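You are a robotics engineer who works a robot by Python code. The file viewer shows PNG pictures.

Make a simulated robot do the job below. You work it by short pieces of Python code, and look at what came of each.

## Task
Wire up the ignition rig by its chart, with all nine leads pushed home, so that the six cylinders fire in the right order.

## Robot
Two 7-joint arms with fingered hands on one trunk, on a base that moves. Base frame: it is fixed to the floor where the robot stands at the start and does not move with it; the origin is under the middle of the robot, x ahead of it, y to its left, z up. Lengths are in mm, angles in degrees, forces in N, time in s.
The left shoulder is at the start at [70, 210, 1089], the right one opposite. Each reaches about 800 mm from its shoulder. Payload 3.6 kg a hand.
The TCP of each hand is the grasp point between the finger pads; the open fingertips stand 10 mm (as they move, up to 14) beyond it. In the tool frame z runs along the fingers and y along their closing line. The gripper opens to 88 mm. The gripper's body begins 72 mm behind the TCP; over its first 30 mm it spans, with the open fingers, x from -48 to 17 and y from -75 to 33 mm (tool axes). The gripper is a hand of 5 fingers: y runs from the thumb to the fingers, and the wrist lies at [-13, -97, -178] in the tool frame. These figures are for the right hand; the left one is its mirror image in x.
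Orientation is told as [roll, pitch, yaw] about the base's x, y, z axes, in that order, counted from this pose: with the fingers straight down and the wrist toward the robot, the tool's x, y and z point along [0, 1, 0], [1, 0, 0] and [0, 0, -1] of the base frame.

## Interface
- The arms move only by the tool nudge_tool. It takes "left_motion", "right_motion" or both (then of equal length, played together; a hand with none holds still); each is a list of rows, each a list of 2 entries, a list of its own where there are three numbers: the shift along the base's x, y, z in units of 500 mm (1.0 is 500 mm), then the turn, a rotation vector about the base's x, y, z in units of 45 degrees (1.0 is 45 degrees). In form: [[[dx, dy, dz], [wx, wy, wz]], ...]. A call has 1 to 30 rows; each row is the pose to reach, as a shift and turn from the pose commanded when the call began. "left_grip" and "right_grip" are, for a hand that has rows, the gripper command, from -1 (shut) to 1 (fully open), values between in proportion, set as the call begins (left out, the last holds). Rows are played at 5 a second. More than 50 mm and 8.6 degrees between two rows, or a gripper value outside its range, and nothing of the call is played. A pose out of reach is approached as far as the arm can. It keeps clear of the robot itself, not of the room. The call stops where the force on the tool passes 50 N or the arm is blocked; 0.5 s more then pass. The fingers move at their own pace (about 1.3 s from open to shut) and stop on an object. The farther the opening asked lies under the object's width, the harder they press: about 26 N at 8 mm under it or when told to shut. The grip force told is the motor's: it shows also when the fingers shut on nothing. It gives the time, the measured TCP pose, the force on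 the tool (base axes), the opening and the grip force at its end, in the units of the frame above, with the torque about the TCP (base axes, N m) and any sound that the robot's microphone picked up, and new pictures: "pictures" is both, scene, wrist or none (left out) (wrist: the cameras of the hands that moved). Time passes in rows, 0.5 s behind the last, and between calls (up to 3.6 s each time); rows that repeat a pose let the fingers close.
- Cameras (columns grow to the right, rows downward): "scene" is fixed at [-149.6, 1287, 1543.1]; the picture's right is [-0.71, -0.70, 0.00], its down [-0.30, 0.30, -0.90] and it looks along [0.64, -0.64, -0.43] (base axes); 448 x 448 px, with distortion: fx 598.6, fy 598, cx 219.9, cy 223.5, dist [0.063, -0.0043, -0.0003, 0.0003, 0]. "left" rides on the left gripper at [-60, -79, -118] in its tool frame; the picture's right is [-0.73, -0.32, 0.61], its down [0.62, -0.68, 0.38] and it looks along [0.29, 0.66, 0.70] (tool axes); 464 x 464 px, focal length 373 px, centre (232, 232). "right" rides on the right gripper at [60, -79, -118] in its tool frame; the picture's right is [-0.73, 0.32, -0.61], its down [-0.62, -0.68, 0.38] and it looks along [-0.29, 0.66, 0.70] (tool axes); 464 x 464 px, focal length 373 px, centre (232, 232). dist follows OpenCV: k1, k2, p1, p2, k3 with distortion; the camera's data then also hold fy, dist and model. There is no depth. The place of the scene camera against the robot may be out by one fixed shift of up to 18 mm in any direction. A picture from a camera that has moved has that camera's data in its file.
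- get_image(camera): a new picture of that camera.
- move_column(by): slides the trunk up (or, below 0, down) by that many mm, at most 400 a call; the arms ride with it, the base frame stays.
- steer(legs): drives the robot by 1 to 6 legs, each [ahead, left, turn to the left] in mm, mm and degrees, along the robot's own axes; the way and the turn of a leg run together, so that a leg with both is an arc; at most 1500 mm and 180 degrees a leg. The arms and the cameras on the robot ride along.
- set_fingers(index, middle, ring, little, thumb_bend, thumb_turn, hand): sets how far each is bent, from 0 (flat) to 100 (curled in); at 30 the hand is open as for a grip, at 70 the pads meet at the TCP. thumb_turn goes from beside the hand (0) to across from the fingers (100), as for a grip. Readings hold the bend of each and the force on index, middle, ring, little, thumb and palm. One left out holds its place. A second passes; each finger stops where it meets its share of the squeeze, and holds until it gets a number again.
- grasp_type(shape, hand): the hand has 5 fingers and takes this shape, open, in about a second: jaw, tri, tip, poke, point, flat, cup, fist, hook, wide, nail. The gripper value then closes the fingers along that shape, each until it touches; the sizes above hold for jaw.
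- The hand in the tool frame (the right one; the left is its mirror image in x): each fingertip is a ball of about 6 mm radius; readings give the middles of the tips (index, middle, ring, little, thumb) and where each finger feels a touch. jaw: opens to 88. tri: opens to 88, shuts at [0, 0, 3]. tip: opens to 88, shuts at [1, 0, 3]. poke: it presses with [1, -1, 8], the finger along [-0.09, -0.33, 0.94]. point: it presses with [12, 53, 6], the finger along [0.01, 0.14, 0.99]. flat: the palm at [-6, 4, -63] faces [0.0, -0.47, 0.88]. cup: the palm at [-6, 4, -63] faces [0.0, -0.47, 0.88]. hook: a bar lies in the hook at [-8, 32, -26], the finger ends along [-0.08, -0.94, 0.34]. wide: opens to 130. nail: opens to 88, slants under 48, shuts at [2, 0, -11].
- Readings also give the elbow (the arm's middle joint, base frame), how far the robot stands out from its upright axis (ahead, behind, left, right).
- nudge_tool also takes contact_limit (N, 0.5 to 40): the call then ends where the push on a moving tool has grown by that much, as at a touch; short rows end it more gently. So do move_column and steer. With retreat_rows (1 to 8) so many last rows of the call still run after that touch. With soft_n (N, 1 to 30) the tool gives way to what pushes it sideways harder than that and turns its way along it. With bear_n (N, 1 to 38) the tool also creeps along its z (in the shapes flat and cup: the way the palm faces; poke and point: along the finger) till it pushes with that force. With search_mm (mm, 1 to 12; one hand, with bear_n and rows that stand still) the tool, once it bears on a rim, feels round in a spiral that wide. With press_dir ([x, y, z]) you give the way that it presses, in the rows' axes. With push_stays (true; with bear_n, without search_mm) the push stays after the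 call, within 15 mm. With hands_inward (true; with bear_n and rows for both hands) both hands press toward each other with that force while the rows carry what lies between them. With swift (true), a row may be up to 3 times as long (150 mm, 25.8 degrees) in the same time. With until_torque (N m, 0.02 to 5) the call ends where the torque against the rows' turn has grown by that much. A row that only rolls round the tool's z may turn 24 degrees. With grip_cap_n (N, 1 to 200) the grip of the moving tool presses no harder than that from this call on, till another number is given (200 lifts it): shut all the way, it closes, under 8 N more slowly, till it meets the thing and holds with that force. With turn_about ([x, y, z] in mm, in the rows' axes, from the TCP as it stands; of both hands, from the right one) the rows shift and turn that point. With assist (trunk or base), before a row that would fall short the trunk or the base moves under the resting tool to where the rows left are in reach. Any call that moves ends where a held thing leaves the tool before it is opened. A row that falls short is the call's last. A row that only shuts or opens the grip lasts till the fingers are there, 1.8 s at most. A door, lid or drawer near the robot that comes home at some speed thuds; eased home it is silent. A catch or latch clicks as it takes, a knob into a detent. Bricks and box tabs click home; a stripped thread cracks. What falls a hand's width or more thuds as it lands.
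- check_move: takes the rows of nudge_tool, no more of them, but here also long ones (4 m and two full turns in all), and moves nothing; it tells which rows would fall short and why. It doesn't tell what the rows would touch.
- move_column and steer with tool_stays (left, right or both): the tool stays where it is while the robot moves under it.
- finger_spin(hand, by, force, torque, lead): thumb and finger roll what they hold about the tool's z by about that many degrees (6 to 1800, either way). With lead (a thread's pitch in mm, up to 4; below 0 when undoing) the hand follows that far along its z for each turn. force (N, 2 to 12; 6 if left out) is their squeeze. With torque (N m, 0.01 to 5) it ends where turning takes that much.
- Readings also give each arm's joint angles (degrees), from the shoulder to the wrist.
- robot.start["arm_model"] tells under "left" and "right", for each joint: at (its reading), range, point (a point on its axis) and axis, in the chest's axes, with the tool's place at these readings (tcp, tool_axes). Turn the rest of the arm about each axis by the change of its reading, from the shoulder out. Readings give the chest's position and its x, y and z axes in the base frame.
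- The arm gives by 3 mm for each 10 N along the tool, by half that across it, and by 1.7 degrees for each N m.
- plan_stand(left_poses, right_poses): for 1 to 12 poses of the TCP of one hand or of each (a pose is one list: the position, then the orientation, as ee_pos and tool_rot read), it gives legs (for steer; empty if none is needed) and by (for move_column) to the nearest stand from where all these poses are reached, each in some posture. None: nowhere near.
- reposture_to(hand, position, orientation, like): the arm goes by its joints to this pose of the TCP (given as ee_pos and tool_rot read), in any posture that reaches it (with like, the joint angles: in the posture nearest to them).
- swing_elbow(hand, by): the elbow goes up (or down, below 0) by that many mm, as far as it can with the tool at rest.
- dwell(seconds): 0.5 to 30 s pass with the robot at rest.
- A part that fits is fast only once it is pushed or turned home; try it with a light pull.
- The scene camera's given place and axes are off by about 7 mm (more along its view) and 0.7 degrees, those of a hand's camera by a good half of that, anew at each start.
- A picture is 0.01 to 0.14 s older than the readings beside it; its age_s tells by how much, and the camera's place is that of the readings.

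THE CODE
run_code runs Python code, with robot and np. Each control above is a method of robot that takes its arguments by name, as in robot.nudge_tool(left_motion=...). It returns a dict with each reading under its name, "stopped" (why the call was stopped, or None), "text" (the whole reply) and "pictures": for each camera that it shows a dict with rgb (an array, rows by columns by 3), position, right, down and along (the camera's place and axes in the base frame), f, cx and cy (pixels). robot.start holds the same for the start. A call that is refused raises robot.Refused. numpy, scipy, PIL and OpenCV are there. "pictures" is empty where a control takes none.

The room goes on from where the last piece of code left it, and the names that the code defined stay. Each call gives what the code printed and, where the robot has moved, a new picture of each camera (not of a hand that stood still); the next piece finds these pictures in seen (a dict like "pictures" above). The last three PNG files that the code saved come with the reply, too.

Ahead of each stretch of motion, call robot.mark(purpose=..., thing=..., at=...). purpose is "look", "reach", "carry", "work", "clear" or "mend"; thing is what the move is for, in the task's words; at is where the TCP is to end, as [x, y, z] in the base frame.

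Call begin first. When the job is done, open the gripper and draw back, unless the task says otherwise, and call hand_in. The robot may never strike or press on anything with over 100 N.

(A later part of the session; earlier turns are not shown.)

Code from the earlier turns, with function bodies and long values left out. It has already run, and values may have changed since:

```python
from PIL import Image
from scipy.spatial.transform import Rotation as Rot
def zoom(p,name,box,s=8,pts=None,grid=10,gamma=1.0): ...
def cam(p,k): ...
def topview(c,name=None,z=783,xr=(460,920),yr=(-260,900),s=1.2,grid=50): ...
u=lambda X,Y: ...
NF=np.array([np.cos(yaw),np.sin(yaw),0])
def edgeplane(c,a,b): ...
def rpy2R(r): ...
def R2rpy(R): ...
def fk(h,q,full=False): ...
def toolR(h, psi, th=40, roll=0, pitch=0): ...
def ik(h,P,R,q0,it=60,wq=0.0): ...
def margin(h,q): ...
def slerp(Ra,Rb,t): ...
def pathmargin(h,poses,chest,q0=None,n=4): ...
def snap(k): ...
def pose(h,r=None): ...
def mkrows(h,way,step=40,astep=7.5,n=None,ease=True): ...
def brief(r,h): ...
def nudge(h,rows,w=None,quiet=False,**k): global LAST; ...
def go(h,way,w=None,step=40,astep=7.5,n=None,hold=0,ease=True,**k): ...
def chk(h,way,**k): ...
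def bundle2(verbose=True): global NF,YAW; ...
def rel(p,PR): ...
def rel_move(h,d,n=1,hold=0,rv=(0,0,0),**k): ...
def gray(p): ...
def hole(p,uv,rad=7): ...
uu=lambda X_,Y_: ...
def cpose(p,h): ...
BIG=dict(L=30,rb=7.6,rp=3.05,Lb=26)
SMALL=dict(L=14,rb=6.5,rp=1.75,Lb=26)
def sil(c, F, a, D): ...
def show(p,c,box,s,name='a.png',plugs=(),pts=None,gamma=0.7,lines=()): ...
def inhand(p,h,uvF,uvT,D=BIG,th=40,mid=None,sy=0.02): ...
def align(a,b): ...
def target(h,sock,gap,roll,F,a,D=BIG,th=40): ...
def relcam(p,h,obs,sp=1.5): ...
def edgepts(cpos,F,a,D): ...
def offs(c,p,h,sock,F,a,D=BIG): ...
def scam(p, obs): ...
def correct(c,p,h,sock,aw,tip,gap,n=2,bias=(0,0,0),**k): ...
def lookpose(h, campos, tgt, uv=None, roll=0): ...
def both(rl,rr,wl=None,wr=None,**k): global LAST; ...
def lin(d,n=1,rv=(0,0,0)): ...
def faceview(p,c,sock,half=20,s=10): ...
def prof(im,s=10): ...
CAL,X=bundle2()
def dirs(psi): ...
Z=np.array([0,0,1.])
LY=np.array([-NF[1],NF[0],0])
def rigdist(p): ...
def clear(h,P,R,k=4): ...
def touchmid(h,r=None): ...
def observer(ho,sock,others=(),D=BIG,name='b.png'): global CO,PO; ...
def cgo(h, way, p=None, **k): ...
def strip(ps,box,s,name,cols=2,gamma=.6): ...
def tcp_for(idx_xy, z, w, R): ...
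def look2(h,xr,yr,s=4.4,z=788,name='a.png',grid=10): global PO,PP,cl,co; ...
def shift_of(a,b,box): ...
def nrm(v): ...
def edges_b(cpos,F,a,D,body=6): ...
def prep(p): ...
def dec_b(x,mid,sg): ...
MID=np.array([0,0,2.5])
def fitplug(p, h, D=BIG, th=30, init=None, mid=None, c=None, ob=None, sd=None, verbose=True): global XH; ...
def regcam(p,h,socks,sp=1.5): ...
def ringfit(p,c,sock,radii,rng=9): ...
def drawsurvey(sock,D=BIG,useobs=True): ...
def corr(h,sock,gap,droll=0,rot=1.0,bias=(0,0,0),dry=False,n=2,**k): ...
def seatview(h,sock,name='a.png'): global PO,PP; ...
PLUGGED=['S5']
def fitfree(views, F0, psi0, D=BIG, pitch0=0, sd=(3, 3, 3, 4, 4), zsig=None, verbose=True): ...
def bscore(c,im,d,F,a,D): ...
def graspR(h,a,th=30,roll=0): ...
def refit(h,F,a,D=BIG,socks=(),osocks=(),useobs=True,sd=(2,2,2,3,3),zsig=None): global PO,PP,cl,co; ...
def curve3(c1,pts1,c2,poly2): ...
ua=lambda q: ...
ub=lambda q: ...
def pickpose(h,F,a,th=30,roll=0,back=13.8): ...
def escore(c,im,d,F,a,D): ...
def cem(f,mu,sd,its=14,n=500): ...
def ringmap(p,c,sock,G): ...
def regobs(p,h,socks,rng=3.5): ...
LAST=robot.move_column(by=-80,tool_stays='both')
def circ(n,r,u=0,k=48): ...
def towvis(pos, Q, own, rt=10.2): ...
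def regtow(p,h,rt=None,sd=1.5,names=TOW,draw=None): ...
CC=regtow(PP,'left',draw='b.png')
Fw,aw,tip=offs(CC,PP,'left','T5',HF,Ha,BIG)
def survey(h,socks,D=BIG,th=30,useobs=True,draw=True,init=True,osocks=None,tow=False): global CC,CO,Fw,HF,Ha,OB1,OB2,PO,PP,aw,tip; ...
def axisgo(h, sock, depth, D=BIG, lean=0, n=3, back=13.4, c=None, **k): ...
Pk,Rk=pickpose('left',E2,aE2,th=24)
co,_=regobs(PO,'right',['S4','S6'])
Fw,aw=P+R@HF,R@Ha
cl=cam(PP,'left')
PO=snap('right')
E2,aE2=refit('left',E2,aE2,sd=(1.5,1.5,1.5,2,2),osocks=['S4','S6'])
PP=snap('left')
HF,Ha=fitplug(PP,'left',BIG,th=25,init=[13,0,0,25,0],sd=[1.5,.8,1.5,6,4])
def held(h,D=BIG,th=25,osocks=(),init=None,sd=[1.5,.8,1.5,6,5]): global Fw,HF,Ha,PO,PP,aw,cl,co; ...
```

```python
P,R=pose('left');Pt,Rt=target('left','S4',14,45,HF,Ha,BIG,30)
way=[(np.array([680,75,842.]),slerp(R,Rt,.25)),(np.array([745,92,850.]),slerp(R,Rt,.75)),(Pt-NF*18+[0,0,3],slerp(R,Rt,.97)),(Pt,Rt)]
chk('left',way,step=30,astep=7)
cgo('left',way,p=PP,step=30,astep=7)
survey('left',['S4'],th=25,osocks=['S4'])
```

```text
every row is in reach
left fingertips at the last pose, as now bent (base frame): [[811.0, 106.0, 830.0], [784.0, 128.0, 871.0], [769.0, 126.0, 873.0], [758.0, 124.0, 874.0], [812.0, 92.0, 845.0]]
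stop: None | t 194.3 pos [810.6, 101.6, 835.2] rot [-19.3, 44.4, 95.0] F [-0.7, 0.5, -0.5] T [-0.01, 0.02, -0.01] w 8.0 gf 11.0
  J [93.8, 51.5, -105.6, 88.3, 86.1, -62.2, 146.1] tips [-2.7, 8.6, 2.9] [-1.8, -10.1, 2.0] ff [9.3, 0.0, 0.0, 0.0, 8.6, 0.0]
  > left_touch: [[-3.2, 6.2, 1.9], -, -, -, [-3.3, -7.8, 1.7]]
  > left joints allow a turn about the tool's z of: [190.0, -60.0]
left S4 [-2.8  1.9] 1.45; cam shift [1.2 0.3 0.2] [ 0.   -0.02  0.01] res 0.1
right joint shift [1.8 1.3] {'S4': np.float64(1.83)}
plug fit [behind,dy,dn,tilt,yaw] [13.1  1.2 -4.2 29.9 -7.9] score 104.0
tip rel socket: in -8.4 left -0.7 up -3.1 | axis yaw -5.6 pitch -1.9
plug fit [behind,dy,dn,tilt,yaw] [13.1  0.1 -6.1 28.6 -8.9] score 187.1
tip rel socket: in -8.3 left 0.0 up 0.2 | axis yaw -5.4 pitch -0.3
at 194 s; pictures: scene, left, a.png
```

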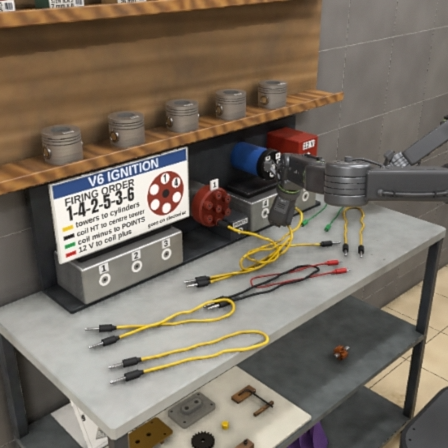

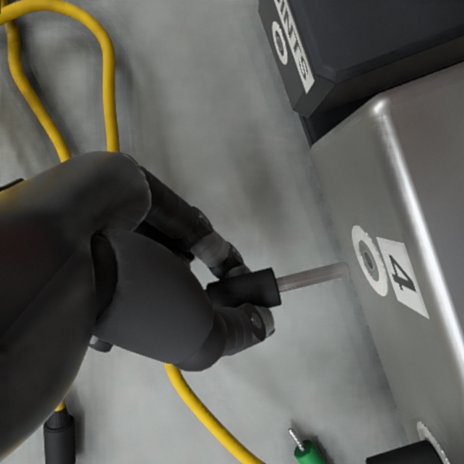

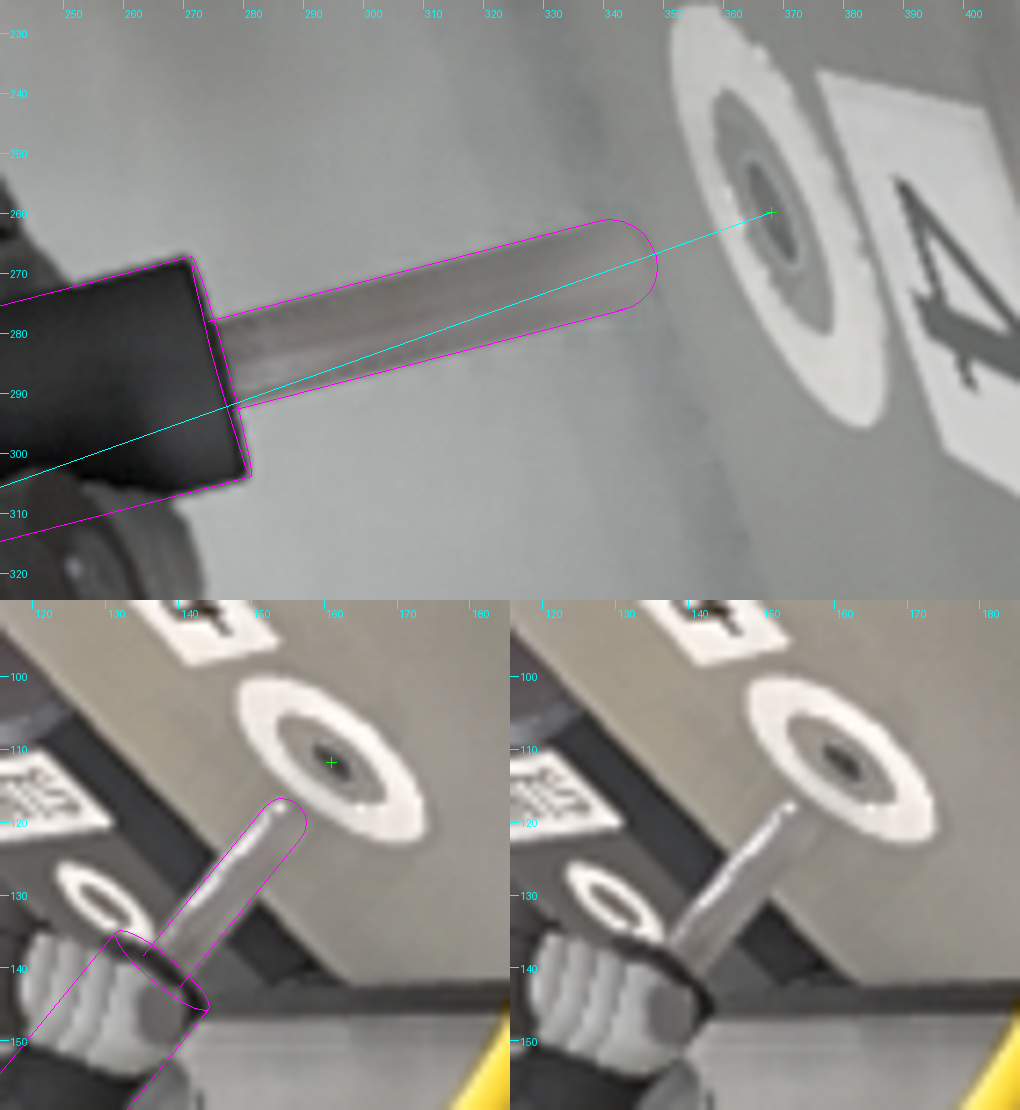

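```python
corr('left','S4',2.5)
survey('left',['S4'],th=28,osocks=['S4'])
```

```text
shift [ 5.7 -4.4 -0.4] turn [-0.  -0.3  5.4]
stop: None | t 195.8 pos [816.6, 96.6, 836.1] rot [-19.1, 44.3, 100.8] F [-1.1, 0.8, 0.3] T [-0.01, 0.0, -0.01] w 8.0 gf 11.3
  J [93.8, 50.1, -105.7, 88.3, 84.3, -63.1, 153.6] tips [-1.2, 8.1, 2.3] [0.5, -9.4, 2.5] ff [9.4, 0.1, 0.1, 0.0, 9.2, 0.0]
  > left_touch: [[-0.9, 5.8, 1.0], -, -, -, [-0.8, -6.1, 0.9]]
  > left joints allow a turn about the tool's z of: [110.0, -70.0]
left S4 [1.3 4.6] 1.40; cam shift [ 0.1  1.7 -0.4] [ 0.03 -0.    0.01] res 0.1
right joint shift [1.8 1.3] {'S4': np.float64(1.72)}
plug fit [behind,dy,dn,tilt,yaw] [ 12.    1.   -4.8  28.8 -11. ] score 104.4
tip rel socket: in -4.6 left -0.7 up -1.1 | axis yaw -1.5 pitch 0.8
plug fit [behind,dy,dn,tilt,yaw] [ 11.4  -0.4  -7.   30.  -10.3] score 174.7
tip rel socket: in -4.9 left -0.3 up 0.5 | axis yaw -1.8 pitch -0.5
at 196 s; pictures: scene, left, a.png
```

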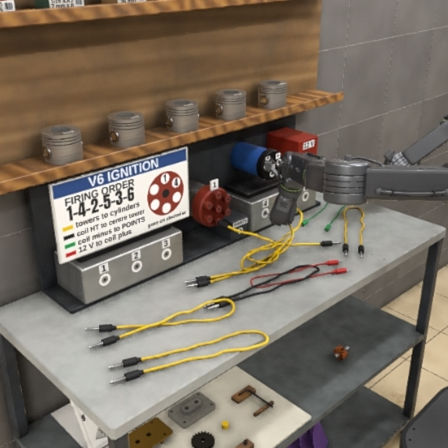

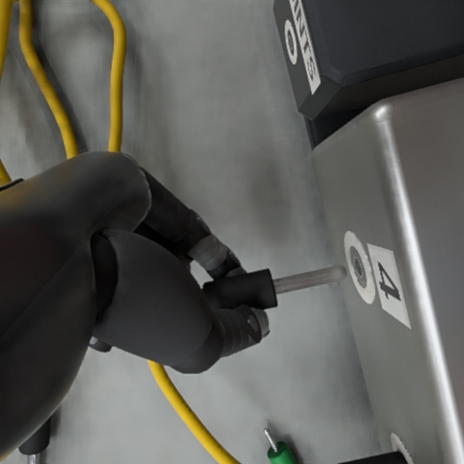

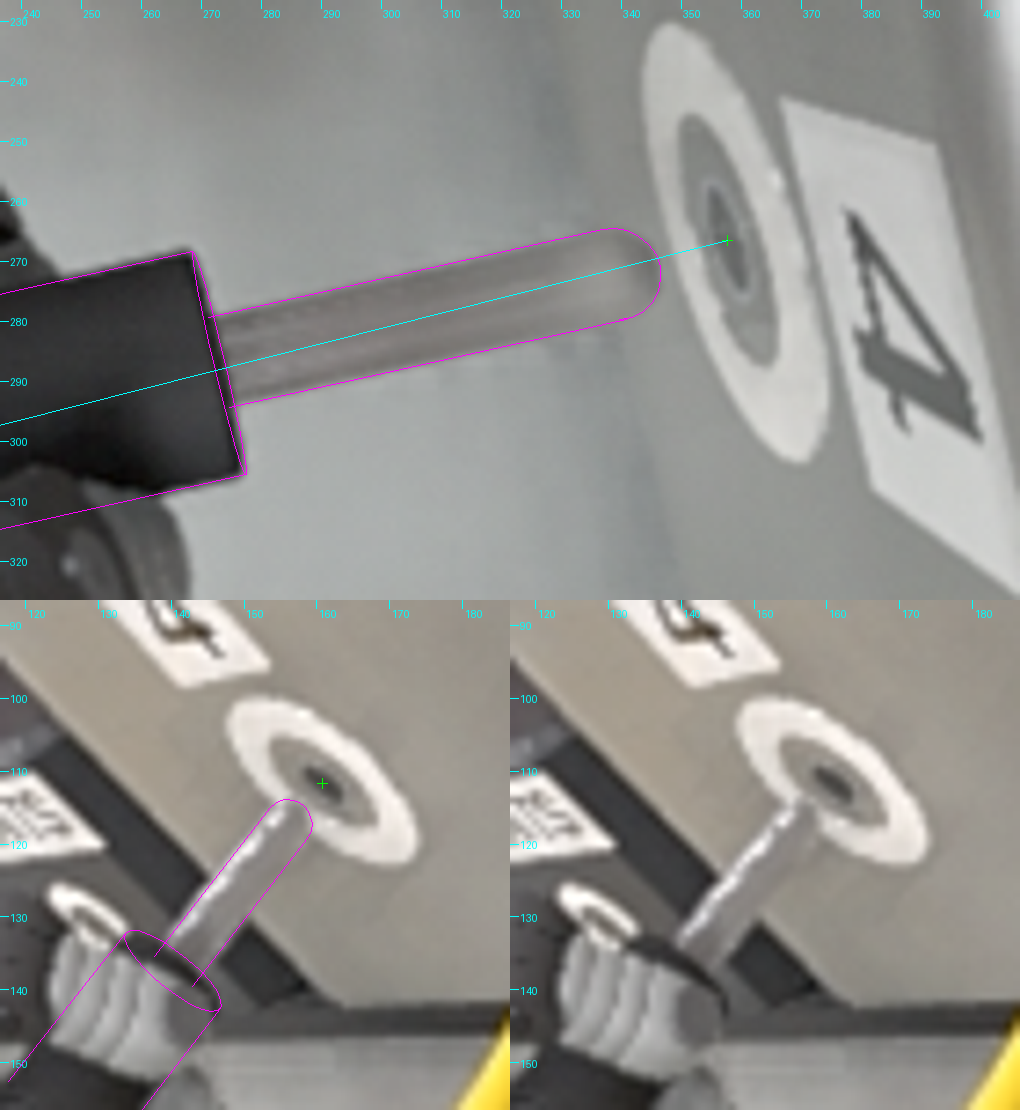

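```python
def enter(h,sock,depth=17,D=BIG,bias=(0,0,0),lim=4,first=True):
    # from the last survey: centre the tip, then slide in while the pinch comes onto the socket's axis
    e=X[sock]+np.array(bias)-tip;gap=e@NF;lat=e-NF*gap;tail=(aw-NF*(aw@NF))*(D['L']+12)
    ks=[max(gap-1.5,gap*.4)]+list(gap+np.linspace(1,depth,int(np.ceil((depth-1)/4))+1))
    rows=[[((lat+NF*k+tail*np.clip((k-gap-2)/9,0,1))/500).tolist(),[0,0,0]] for k in ks]
    return nudge(h,rows,contact_limit=lim)
robot.mark(purpose='work',thing='push the yellow plug into socket 4',at=[850,97,836])
enter('left','S4',17,bias=(0,0,.2))
seatview('left','S4')
```

```text
stop: stopped in row 6 (left hand): the force on the tool changed by as much as was asked; the commanded pose now lies on the row's line, as far along as the tool got | t 197.8 pos [834.8, 94.9, 834.3] rot [-19.1, 44.3, 100.8] F [1.3, 0.2, -0.8] T [0.02, 0.01, 0.03] w 8.0 gf 10.7
  J [92.6, 46.9, -104.6, 82.5, 85.6, -63.1, 150.8] tips [-1.2, 8.1, 2.3] [1.2, -8.8, 1.0] ff [9.3, 0.0, 0.0, 0.0, 8.6, 0.0]
  > left_touch: [[-1.1, 5.7, 0.1], -, -, -, [-0.2, -4.2, 0.2]]
  > left joints allow a turn about the tool's z of: [110.0, -60.0]
  > stopped in row 6 (left hand): the force on the tool changed by as much as was asked; the commanded pose now lies on the row's line, as far along as the tool got
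at 198 s; pictures: scene, left, a.png
```

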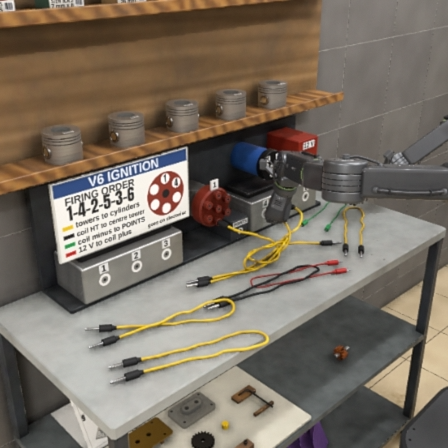

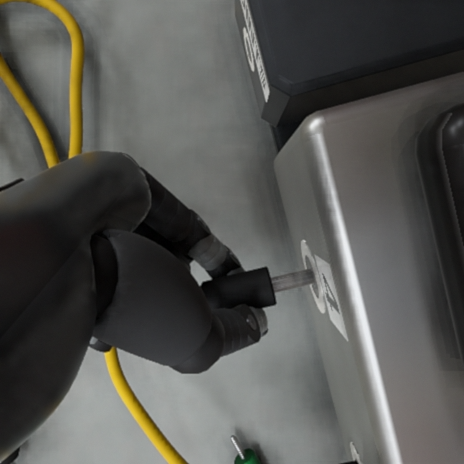

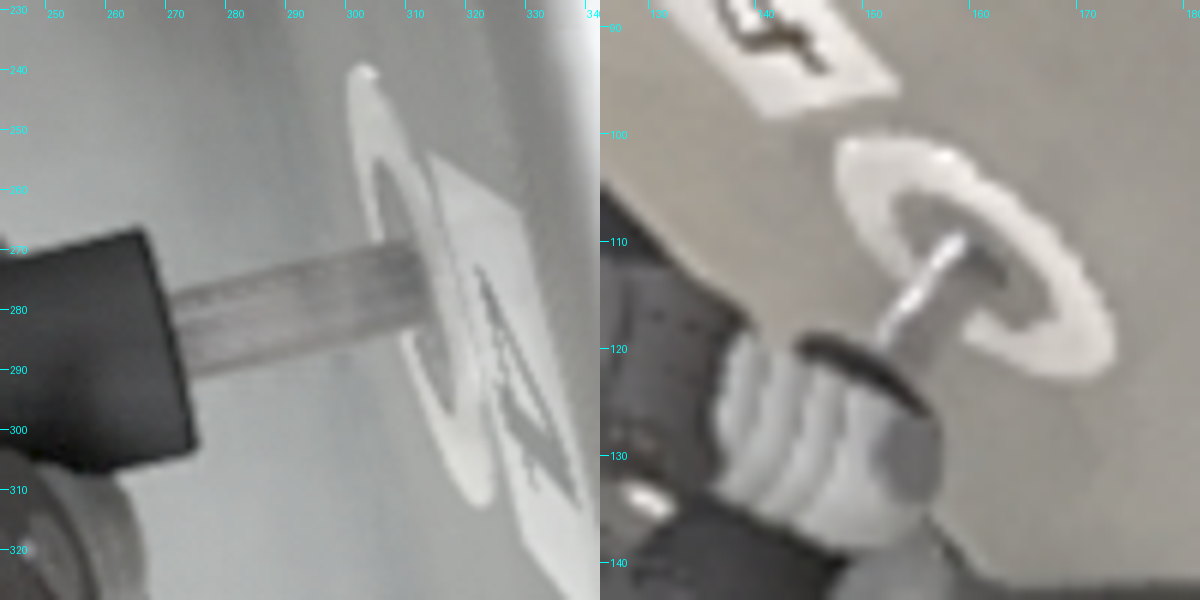

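```python
rel_move('left',NF*6.5+np.array([0,0,.5]),n=3,contact_limit=7)
def depth(h,sock,D=BIG,reg=True):
    # how deep the pin sits, the plug taken to lie on the socket's axis
    global PP,PO,CC,CO
    ho='right' if h=='left' else 'left';PP=snap(h);PO=snap(ho);CC=cam(PP,h);CO=regobs(PO,ho,[sock])[0] if sock not in PLUGGED else cam(PO,ho)
    if reg:
        c,o=regcam(PP,h,[sock])
        if o: CC=c
    I=prep(PP);IO=prep(PO)
    def dec(x):
        a=nrm(NF+LY*x[:,1:2]+Z*x[:,2:3]);return X[sock]+a*(x[:,:1]-D['L']),a
    def f(x,fine):
        F,a=dec(x);D2=dict(D,L=4)
        return escore(CC,I[fine],0.9 if fine else 1.5,F,a,D2)+bscore(CC,I[fine],0.9 if fine else 1.5,F,a,D)+.5*escore(CO,IO[1],.9,F,a,D2)-.5*(x[:,1:]**2).sum(1)/.05**2
    x,s=cem(f,[D['L']*.6,0,0],[5,.04,.04],its=10,n=300);F,a=dec(x[None]);F,a=F[0],a[0]
    print('depth %.1f yaw %.1f pitch %.1f'%(x[0],np.degrees(x[1]),np.degrees(x[2])))
    q=CC.proj(F);A=show(PP,CC,(q[0]-55,q[1]-45,q[0]+55,q[1]+45),6,None,plugs=[(F,a,D)],pts=[X[sock]]);q=CO.proj(F);B=show(PO,CO,(q[0]-27,q[1]-27,q[0]+27,q[1]+27),10,None,plugs=[(F,a,D)],pts=[X[sock]])
    W=Image.new('RGB',(A.width+B.width,A.height));W.paste(A,(0,0));W.paste(B,(A.width,0));W.save('a.png')
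    P,R=cpose(PP,h);P=P+CC.pos-cam(PP,h).pos;print('body centre in tool',(R.T@(F-a*13.5-P)).round(1),'axis',(R.T@a).round(2))
    return F,a,P,R
print(Z)
F,a,P,R=depth('left','S4')
```

```text
stop: None | t 198.8 pos [837.9, 95.8, 834.8] rot [-19.0, 44.2, 100.8] F [-4.3, 0.0, -0.7] T [0.0, -0.01, -0.01] w 8.0 gf 11.4
  J [92.4, 46.0, -104.2, 80.9, 86.1, -63.4, 149.9] tips [-1.2, 8.1, 2.3] [1.2, -8.8, 1.0] ff [9.9, 0.1, 0.0, 0.0, 8.6, 0.1]
  > left_touch: [[-1.4, 5.8, 0.5], -, -, -, [0.2, -4.8, 0.2]]
  > left joints allow a turn about the tool's z of: [110.0, -50.0]
[0. 0. 1.]
right joint shift [2.75 1.75] {'S4': np.float64(1.17)}
left S4 [-0.1 -0.8] 0.81; cam shift [-0.1 -0.3  0.1] [-0.  0. -0.] res 0.0
depth 16.4 yaw -1.2 pitch -2.4
body centre in tool [-1.2  0.4 -6.6] axis [-0.85 -0.15  0.51]
at 199 s; pictures: scene, left, a.png
```

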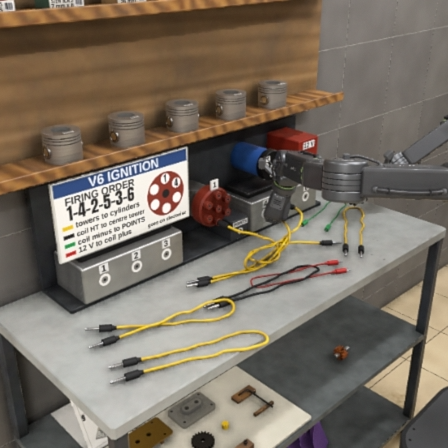

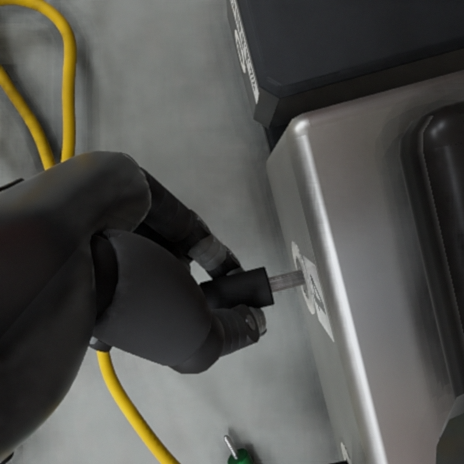

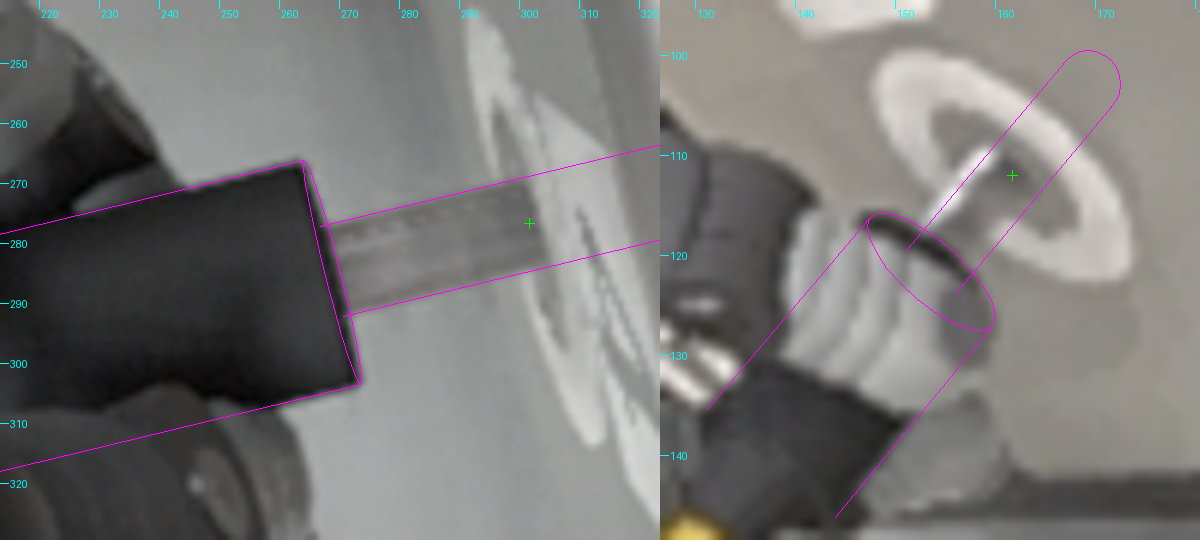

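```python
robot.mark(purpose='mend',thing='firmer pinch on the yellow plug in socket 4',at=[836,100,840])
Rn=toolR('left',YAW,34,45);Fn=X['S4']+NF*(16.4-30);Pn=Fn-NF*14.5-Rn@MID
print(clear('left',Pn+NF*17,Rn))
d=Pn-P;rv=np.degrees(Rot.from_matrix(Rn@R.T).as_rotvec());print(d.round(1),rv.round(1))
nudge('left',lin(-NF*1.0,1)*3+lin(d,3,rv),w=21)
F,a,P,R=depth('left','S4')
```

```text
[(11, 'pip1', 'bankR'), (17, 'cam', 'coil'), (22, 'th2', 'bankR'), (24, 'pip2', 'bankR')]
[-4.3  5.6  4.8] [ -0.1 -10.7  -2.5]
stop: None | t 200.5 pos [836.0, 99.1, 840.2] rot [-34.3, 45.1, 87.4] F [-1.0, -1.1, 0.1] T [0.0, 0.0, 0.01] w 23.5 gf 0.0
  J [91.5, 52.4, -104.7, 90.8, 74.2, -53.9, 155.6] tips [-0.1, 16.8, 3.3] [0.0, -16.8, 1.8] ff [0.0, 0.1, 0.0, 0.0, 0.0, 0.1]
  > left joints allow a turn about the tool's z of: [100.0, -80.0]
right joint shift [2.  0.5] {'S4': np.float64(1.17)}
left S4 [-1.1  2.7] 1.11; cam shift [0.8 0.9 0. ] [ 0.01 -0.01  0.01] res 0.1
depth 17.4 yaw -2.0 pitch 4.2
body centre in tool [0.3 2.7 3.6] axis [-0.84 -0.07  0.54]
at 200 s; pictures: scene, left, a.png
```

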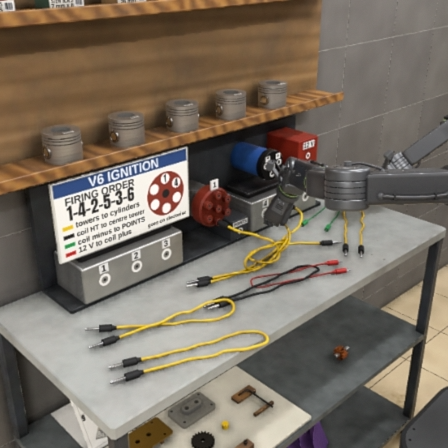

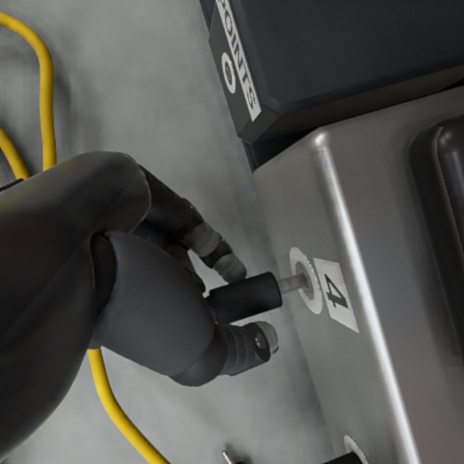

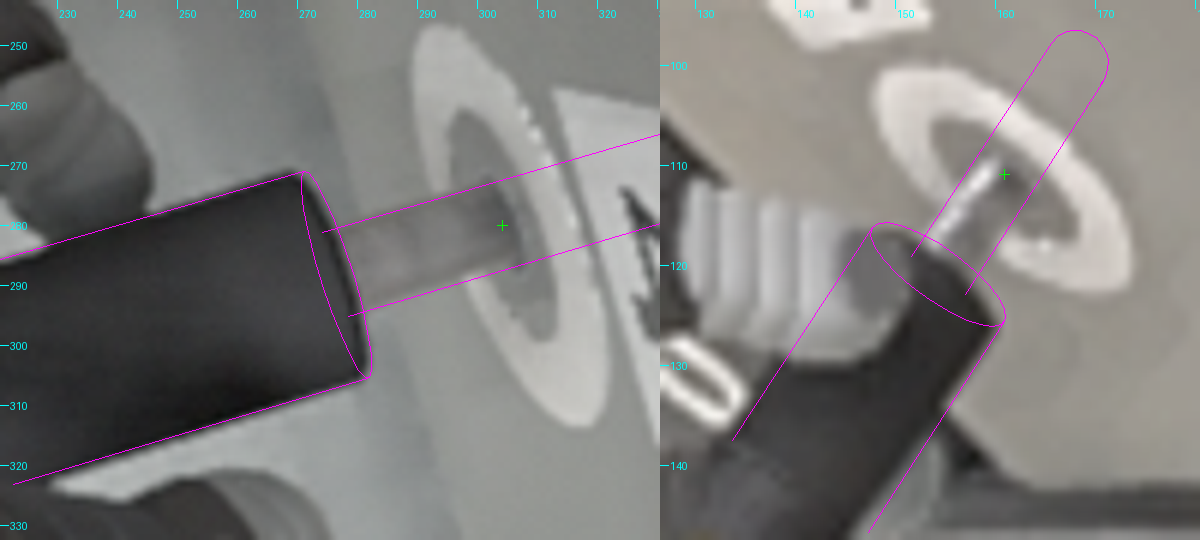

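```python
robot.mark(purpose='work',thing='push the yellow plug home in socket 4',at=[852,99,840])
rel_move('left',R[:,1]*1.2+R[:,2]*0.4-NF*.7,n=1,hold=3,w=0,grip_cap_n=21)
def home(h,sock,travel,lim=20):
    r=rel_move(h,NF*travel,n=max(3,int(travel/3.5)),contact_limit=lim);return 'snap' in r['text']
if min(LAST['left_finger forces'][0],LAST['left_finger forces'][4])>14:
    print(home('left','S4',23))
seatview('left','S4')
```

```text
stop: None | t 202.0 pos [836.5, 100.4, 838.5] rot [-34.2, 45.1, 87.4] F [1.7, 0.1, -0.3] T [-0.02, 0.02, -0.03] w 11.3 gf 20.5
  J [91.3, 52.4, -104.6, 90.7, 74.3, -53.7, 155.4] tips [-0.6, 10.2, 3.1] [0.0, -11.2, 2.4] ff [18.2, 0.0, 0.0, 0.0, 17.8, 0.0]
  > left_touch: [[-1.0, 8.1, 2.1], -, -, -, [1.1, -8.0, 2.9]]
  > left joints allow a turn about the tool's z of: [100.0, -80.0]
stop: stopped in row 6 (left hand): the force on the tool changed by as much as was asked; the commanded pose now lies on the row's line, as far along as the tool got | t 203.7 pos [842.5, 101.4, 838.3] rot [-33.2, 45.1, 88.3] F [-6.2, 0.1, 1.2] T [0.03, 0.07, 0.05] w 10.1 gf 21.1
  J [90.7, 50.9, -103.7, 87.8, 75.9, -54.5, 153.4] tips [-0.6, 10.2, 3.1] [3.3, -11.1, 1.7] ff [19.3, 0.1, 0.0, 0.0, 19.9, 0.0]
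  > left_touch: [[-0.5, 6.8, 1.9], -, -, -, [3.8, -7.9, 2.1]]
  > left joints allow a turn about the tool's z of: [100.0, -80.0]
  > stopped in row 6 (left hand): the force on the tool changed by as much as was asked; the commanded pose now lies on the row's line, as far along as the tool got
False
at 204 s; pictures: scene, left, a.png
```

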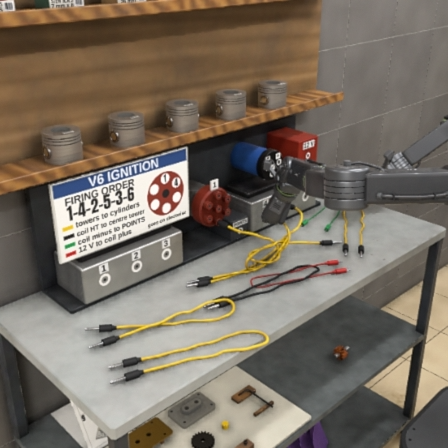

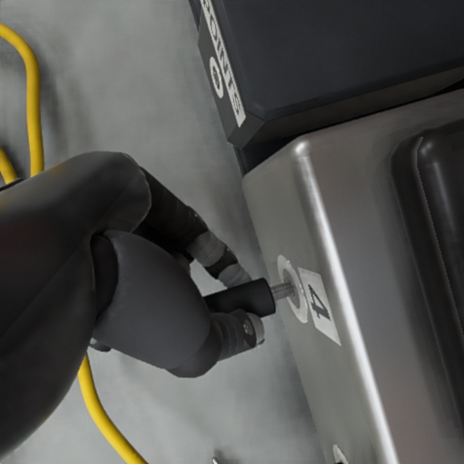

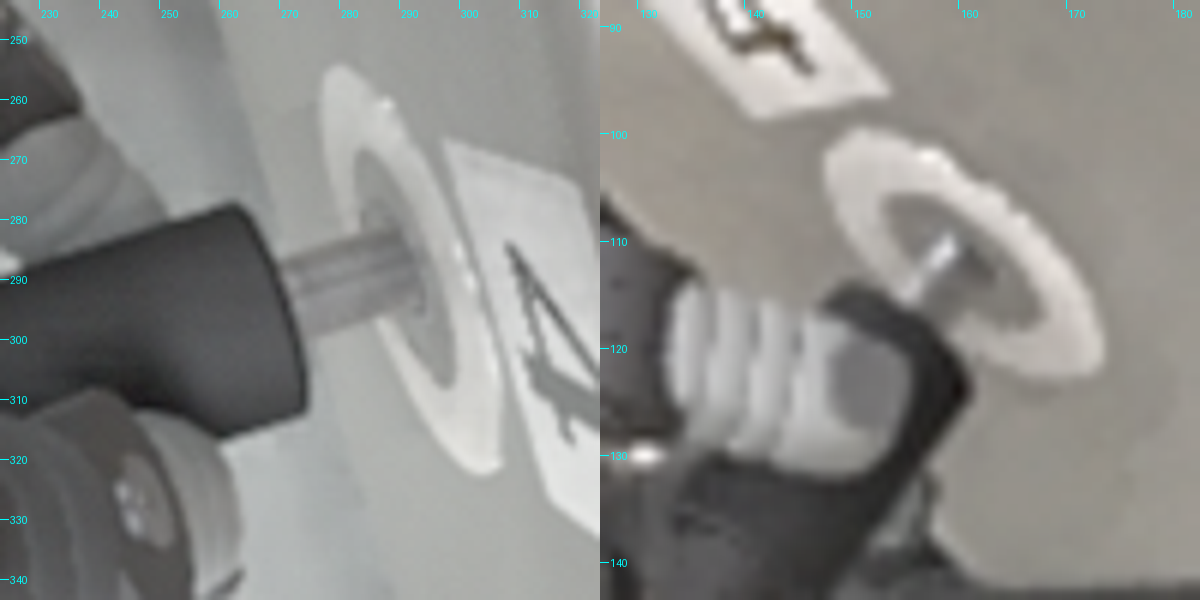

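```python
F,a,P,R=depth('left','S4');print((P+R@MID-X['S4'])@np.array([NF,LY,Z]).T)
```

```text
right joint shift [1.85 1.2 ] {'S4': np.float64(1.11)}
left S4 [-0.7  0.3] 0.97; cam shift [0.3 0.  0.1] [ 0. -0.  0.] res 0.0
depth 20.8 yaw -1.5 pitch 3.3
body centre in tool [3.1 0.3 1. ] axis [-0.84 -0.07  0.54]
[-19.2882922    0.75850523  -0.76490629]
at 204 s; pictures: a.png
```

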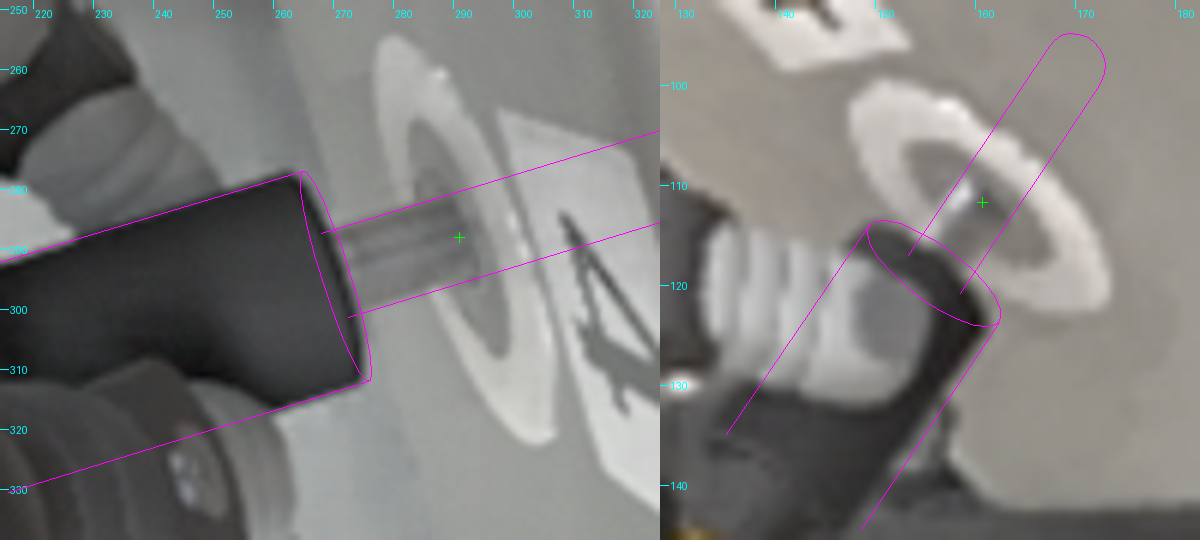

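```python
rel_move('left',NF*17+Z*0.9-LY*0.6,n=5,contact_limit=21)
seatview('left','S4')
```

```text
stop: None | t 205.2 pos [855.2, 100.1, 839.2] rot [-33.3, 44.9, 88.3] F [-16.7, 0.6, 0.0] T [-0.01, 0.15, 0.11] w 9.9 gf 21.2
  J [90.0, 48.6, -102.9, 83.5, 77.2, -54.4, 151.2] tips [-0.6, 10.2, 3.1] [5.5, -11.3, 1.6] ff [19.8, 0.0, 0.1, 0.0, 19.6, 0.1]
  > left_touch: [[-0.9, 6.8, 2.6], -, -, -, [6.2, -6.6, 1.0]]
  > left joints allow a turn about the tool's z of: [90.0, -70.0]
  > heard: snap
at 205 s; pictures: scene, left, a.png
```

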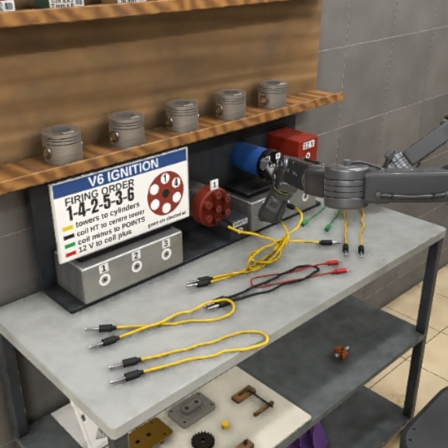

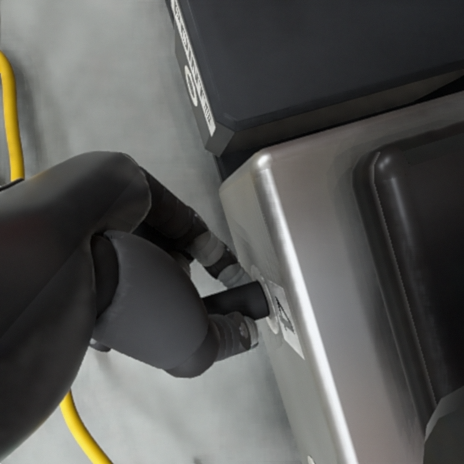

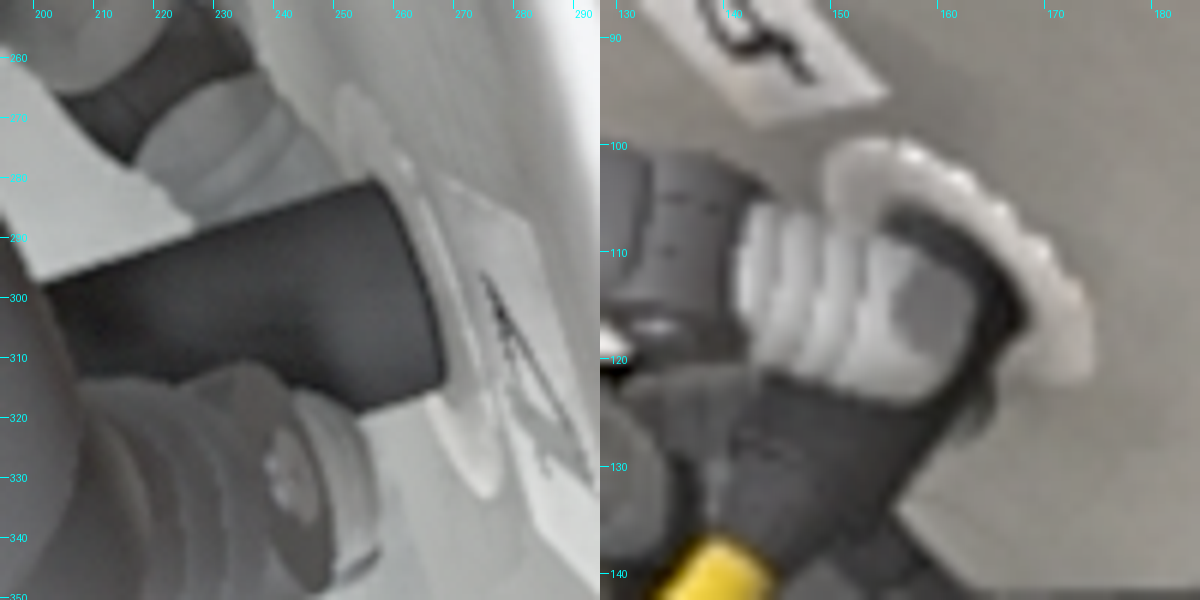

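```python
def pullcheck(h,sock):
    robot.mark(purpose='work',thing='light pull on the plug in '+sock,at=(X[sock]-NF*14).round().tolist())
    f=max(-(np.array(LAST[h+'_wrist_force'])@NF),0);L=f*0.5+4.5
    ks=list(np.linspace(0,max(L-5,0),3)[1:])*(f>4)+[L-3.3,L-1.6,L]
    r=nudge(h,[[(-NF*k/500).tolist(),[0,0,0]] for k in ks],contact_limit=f+4)
    print('pull %.1f N'%(np.array(r[h+'_wrist_force'])@NF))
pullcheck('left','S4');seatview('left','S4');PLUGGED.append('S4')
co,_=regobs(PO,'right',['S6'])
topview(co,'b.png',z=787,xr=(560,880),yr=(-150,260),s=3,grid=20)
```

```text
Traceback (most recent call last):
  File "code99", line 7, in <module>
    pullcheck('left','S4');seatview('left','S4');PLUGGED.append('S4')
    ~~~~~~~~~^^^^^^^^^^^^^
  File "code99", line 4, in pullcheck
    ks=list(np.linspace(0,max(L-5,0),3)[1:])*(f>4)+[L-3.3,L-1.6,L]
       ~~~~~~~~~~~~~~~~~~~~~~~~~~~~~~~~~~~~~^^~~~~
TypeError: can't multiply sequence by non-int of type 'numpy.bool'
at 205 s; pictures: none, as the robot has not moved
```

```python
def pullcheck(h,sock):
    robot.mark(purpose='work',thing='light pull on the plug in '+sock,at=(X[sock]-NF*14).round().tolist())
    f=float(max(-(np.array(LAST[h+'_wrist_force'])@NF),0));L=f*0.5+4.5
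    ks=(list(np.linspace(0,max(L-5,0),3)[1:]) if f>4 else [])+[L-3.3,L-1.6,L]
    r=nudge(h,[[(-NF*k/500).tolist(),[0,0,0]] for k in ks],contact_limit=f+4)
    print('pull %.1f N'%(np.array(r[h+'_wrist_force'])@NF))
pullcheck('left','S4');seatview('left','S4');PLUGGED.append('S4')
co,_=regobs(PO,'right',['S6'])
topview(co,'b.png',z=787,xr=(560,880),yr=(-150,260),s=3,grid=20)
```

```text
stop: None | t 206.5 pos [852.3, 98.2, 839.0] rot [-34.0, 45.1, 87.9] F [4.0, 2.9, 0.0] T [0.02, 0.01, 0.06] w 9.5 gf 21.6
  J [90.2, 50.1, -102.9, 86.5, 75.3, -54.4, 153.3] tips [-0.6, 10.2, 3.1] [3.9, -10.7, 2.4] ff [21.8, 0.0, 0.1, 0.1, 18.7, 0.0]
  > left_touch: [[-1.3, 8.2, 3.1], -, -, -, [3.0, -7.1, 2.1]]
  > left joints allow a turn about the tool's z of: [100.0, -70.0]
pull 3.9 N
right joint shift [ 2.45 -1.15] {'S6': np.float64(1.94)}
at 206 s; pictures: scene, left, a.png, b.png
```

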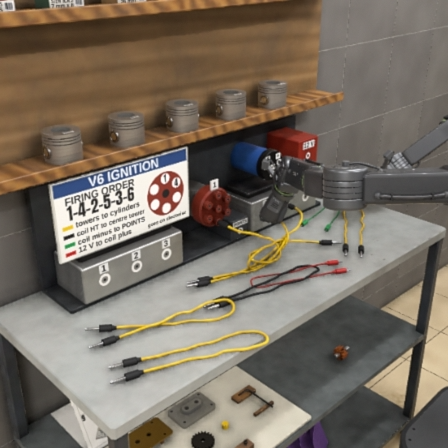

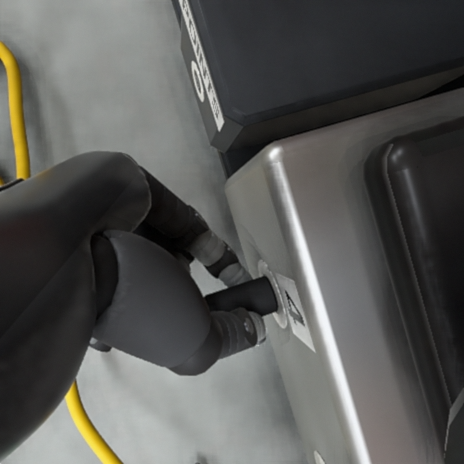

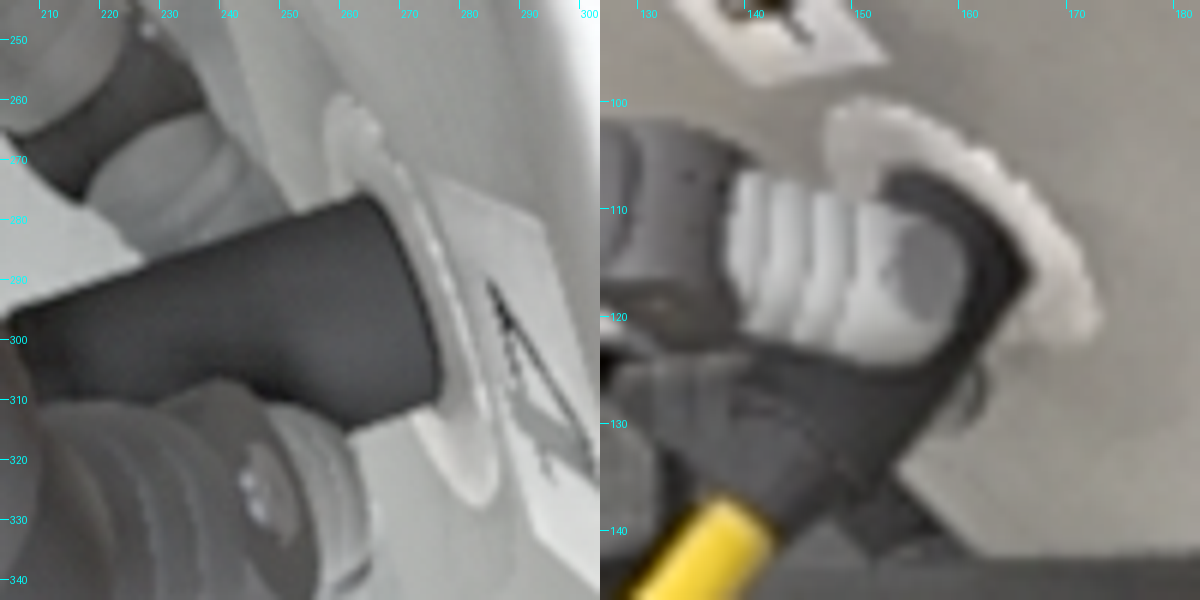

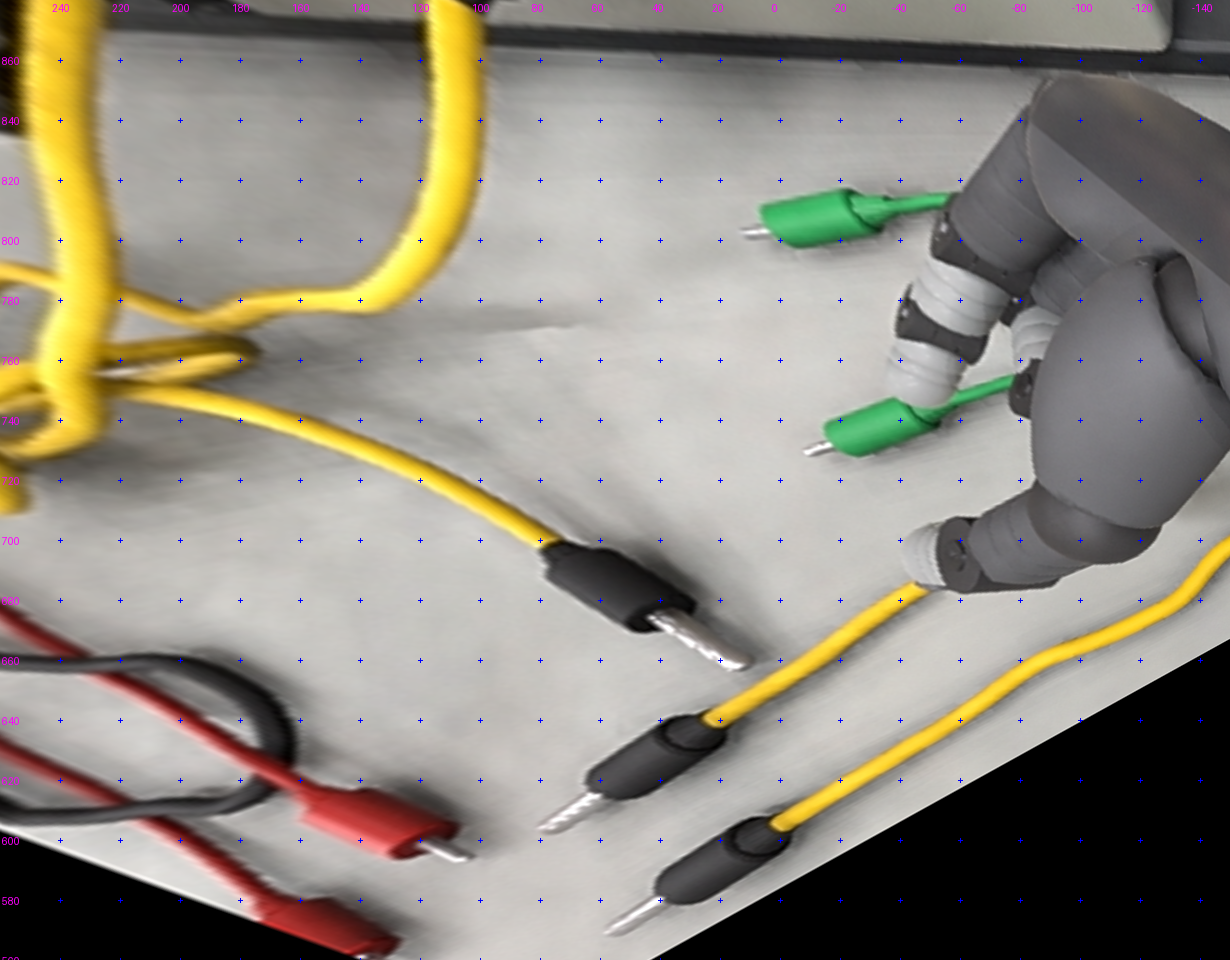

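```python
def nomin(h,D=BIG,th=30,back=13.5):
    F,a=dec_b(np.array([[back,0,0,th,0]]),MID,1 if h=='right' else -1);return F[0],a[0]
def stations(jobs,xs=(206,),ys=(0,),zs=(1077,)):
    out=[]
    for x in xs:
      for y in ys:
        for z in zs:
            ms=[min(m for m,q in pathmargin(h,ps,np.array([x,y,z],float),n=3)) for h,ps in jobs];out.append((round(min(ms)),x,y,z,np.round(ms).tolist()))
    for o in sorted(out,reverse=True)[:8]: print(o)
def job(h,F,psi,sock,roll,D=BIG,th=30):
    Pk,Rk=pickpose(h,np.array(F,float),dirs(psi)[0],th);Pt,Rt=target(h,sock,12,roll,*nomin(h,D,th),D,th);print(sock,roll,clear(h,Pt+NF*(15+D['L']),Rt))
    return h,[(Pk,Rk),(Pt,Rt),(Pt+NF*(15+D['L']),Rt)]
J=[job('right',(804.5,-1,787),99,'PT',25,SMALL),job('right',(620,50,788),122,'S6',35)]
job('right',(804.5,-1,787),99,'PT',10,SMALL);job('right',(804.5,-1,787),99,'PT',35,SMALL)
stations(J,xs=(206,),ys=(0,100,200,300),zs=(1077,1160))
```

```text
PT 25 [(11, 'pip1', 'pts'), (21, 'k1', 'bankR'), (21, 'th2', 'pts'), (23, 'pip2', 'pts')]
S6 35 [(-2, 'cam', 'v12'), (9, 'pip1', 'bankR'), (19, 'th2', 'bankR'), (23, 'k1', 'bankR')]
PT 10 [(2, 'cam', 'tow'), (10, 'pip1', 'pts'), (19, 'th2', 'pts'), (23, 'pip2', 'pts')]
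PT 35 [(12, 'pip1', 'pts'), (21, 'k1', 'bankR'), (21, 'th2', 'pts'), (23, 'pip2', 'pts')]
(5, 206, 200, 1077, [9.0, 5.0])
(0, 206, 100, 1077, [0.0, 13.0])
(-1, 206, 300, 1160, [-1, -1])
(-1, 206, 300, 1077, [-1, -1])
(-1, 206, 200, 1160, [1.0, -1.0])
(-1, 206, 100, 1160, [-1.0, 15.0])
(-1, 206, 0, 1160, [-1.0, 15.0])
(-1, 206, 0, 1077, [-1.0, 14.0])
at 206 s; pictures: none, as the robot has not moved
```

```python
stations(J,xs=(206,236),ys=(120,160,200),zs=(980,1030,1077))
for h,ps in J:
    for m in pathmargin(h,ps,np.array([206,160,1030.])): print(m)
print(LAST['text'][-700:])
```

```text
(8, 236, 200, 1077, [10.0, 8.0])
(8, 236, 200, 1030, [9.0, 8.0])
(8, 236, 160, 1077, [8.0, 10.0])
(8, 206, 200, 1030, [8.0, 9.0])
(8, 206, 160, 1077, [8.0, 12.0])
(7, 236, 200, 980, [8.0, 7.0])
(7, 236, 160, 1030, [7.0, 10.0])
(7, 206, 200, 980, [7.0, 8.0])
(np.float64(24.726175449615795), array([  63.,   51.,  -67.,   89.,  -99.,   45., -147.]))
(np.float64(7.073283192613971), array([ 104.,   -5., -121.,   65.,  -92.,   74.,   -1.]))
(np.float64(6.182543516527886), array([ 100.,   -7., -118.,   54.,  -93.,   75.,   -9.]))
(np.float64(19.1370313360043), array([  48.,   64.,  -59.,  122.,  -97.,   48., -153.]))
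(np.float64(11.03868245064345), array([ 102.,   51., -109.,  101., -107.,   70.,  -16.]))
(np.float64(14.164193785628285), array([ 102.,   45., -110.,   88., -103.,   67.,  -22.]))
r_width: 29.8
right_gripper_force: 0.1
right_shape: tip
right_bend: [55.0, 93.0, 95.0, 96.0, 54.0, 100.0]
right_finger forces: [0.0, 0.0, 0.1, 0.0, 0.0, 0.0]
right_fingertips: [[0.3, 21.9, 4.1], [-7.0, -3.3, -39.2], [-21.5, -5.7, -46.5], [-30.9, -7.5, -52.1], [-0.7, -21.7, 1.7]]
right_joint angles: [92.3, 34.5, -123.2, 95.8, -143.5, -15.2, -44.5]
right_elbow: [543.0, -511.6, 1073.3]
left joints allow a turn about the tool's z of: [100.0, -70.0]
trunk travel left (down, up): [-614.0, 326.0]
robot x, y, heading: [208.2, -152.5, 0.2]
stands out: [659.0, 267.0, 499.0, 440.0]
chest position: [208.7, -148.7, 1078.1]
chest axes: [[1.0, 0.0012, -0.0043], [-0.0012, 1.0, -0.001], [0.0043, 0.001, 1.0]]
at 206 s; pictures: none, as the robot has not moved
```

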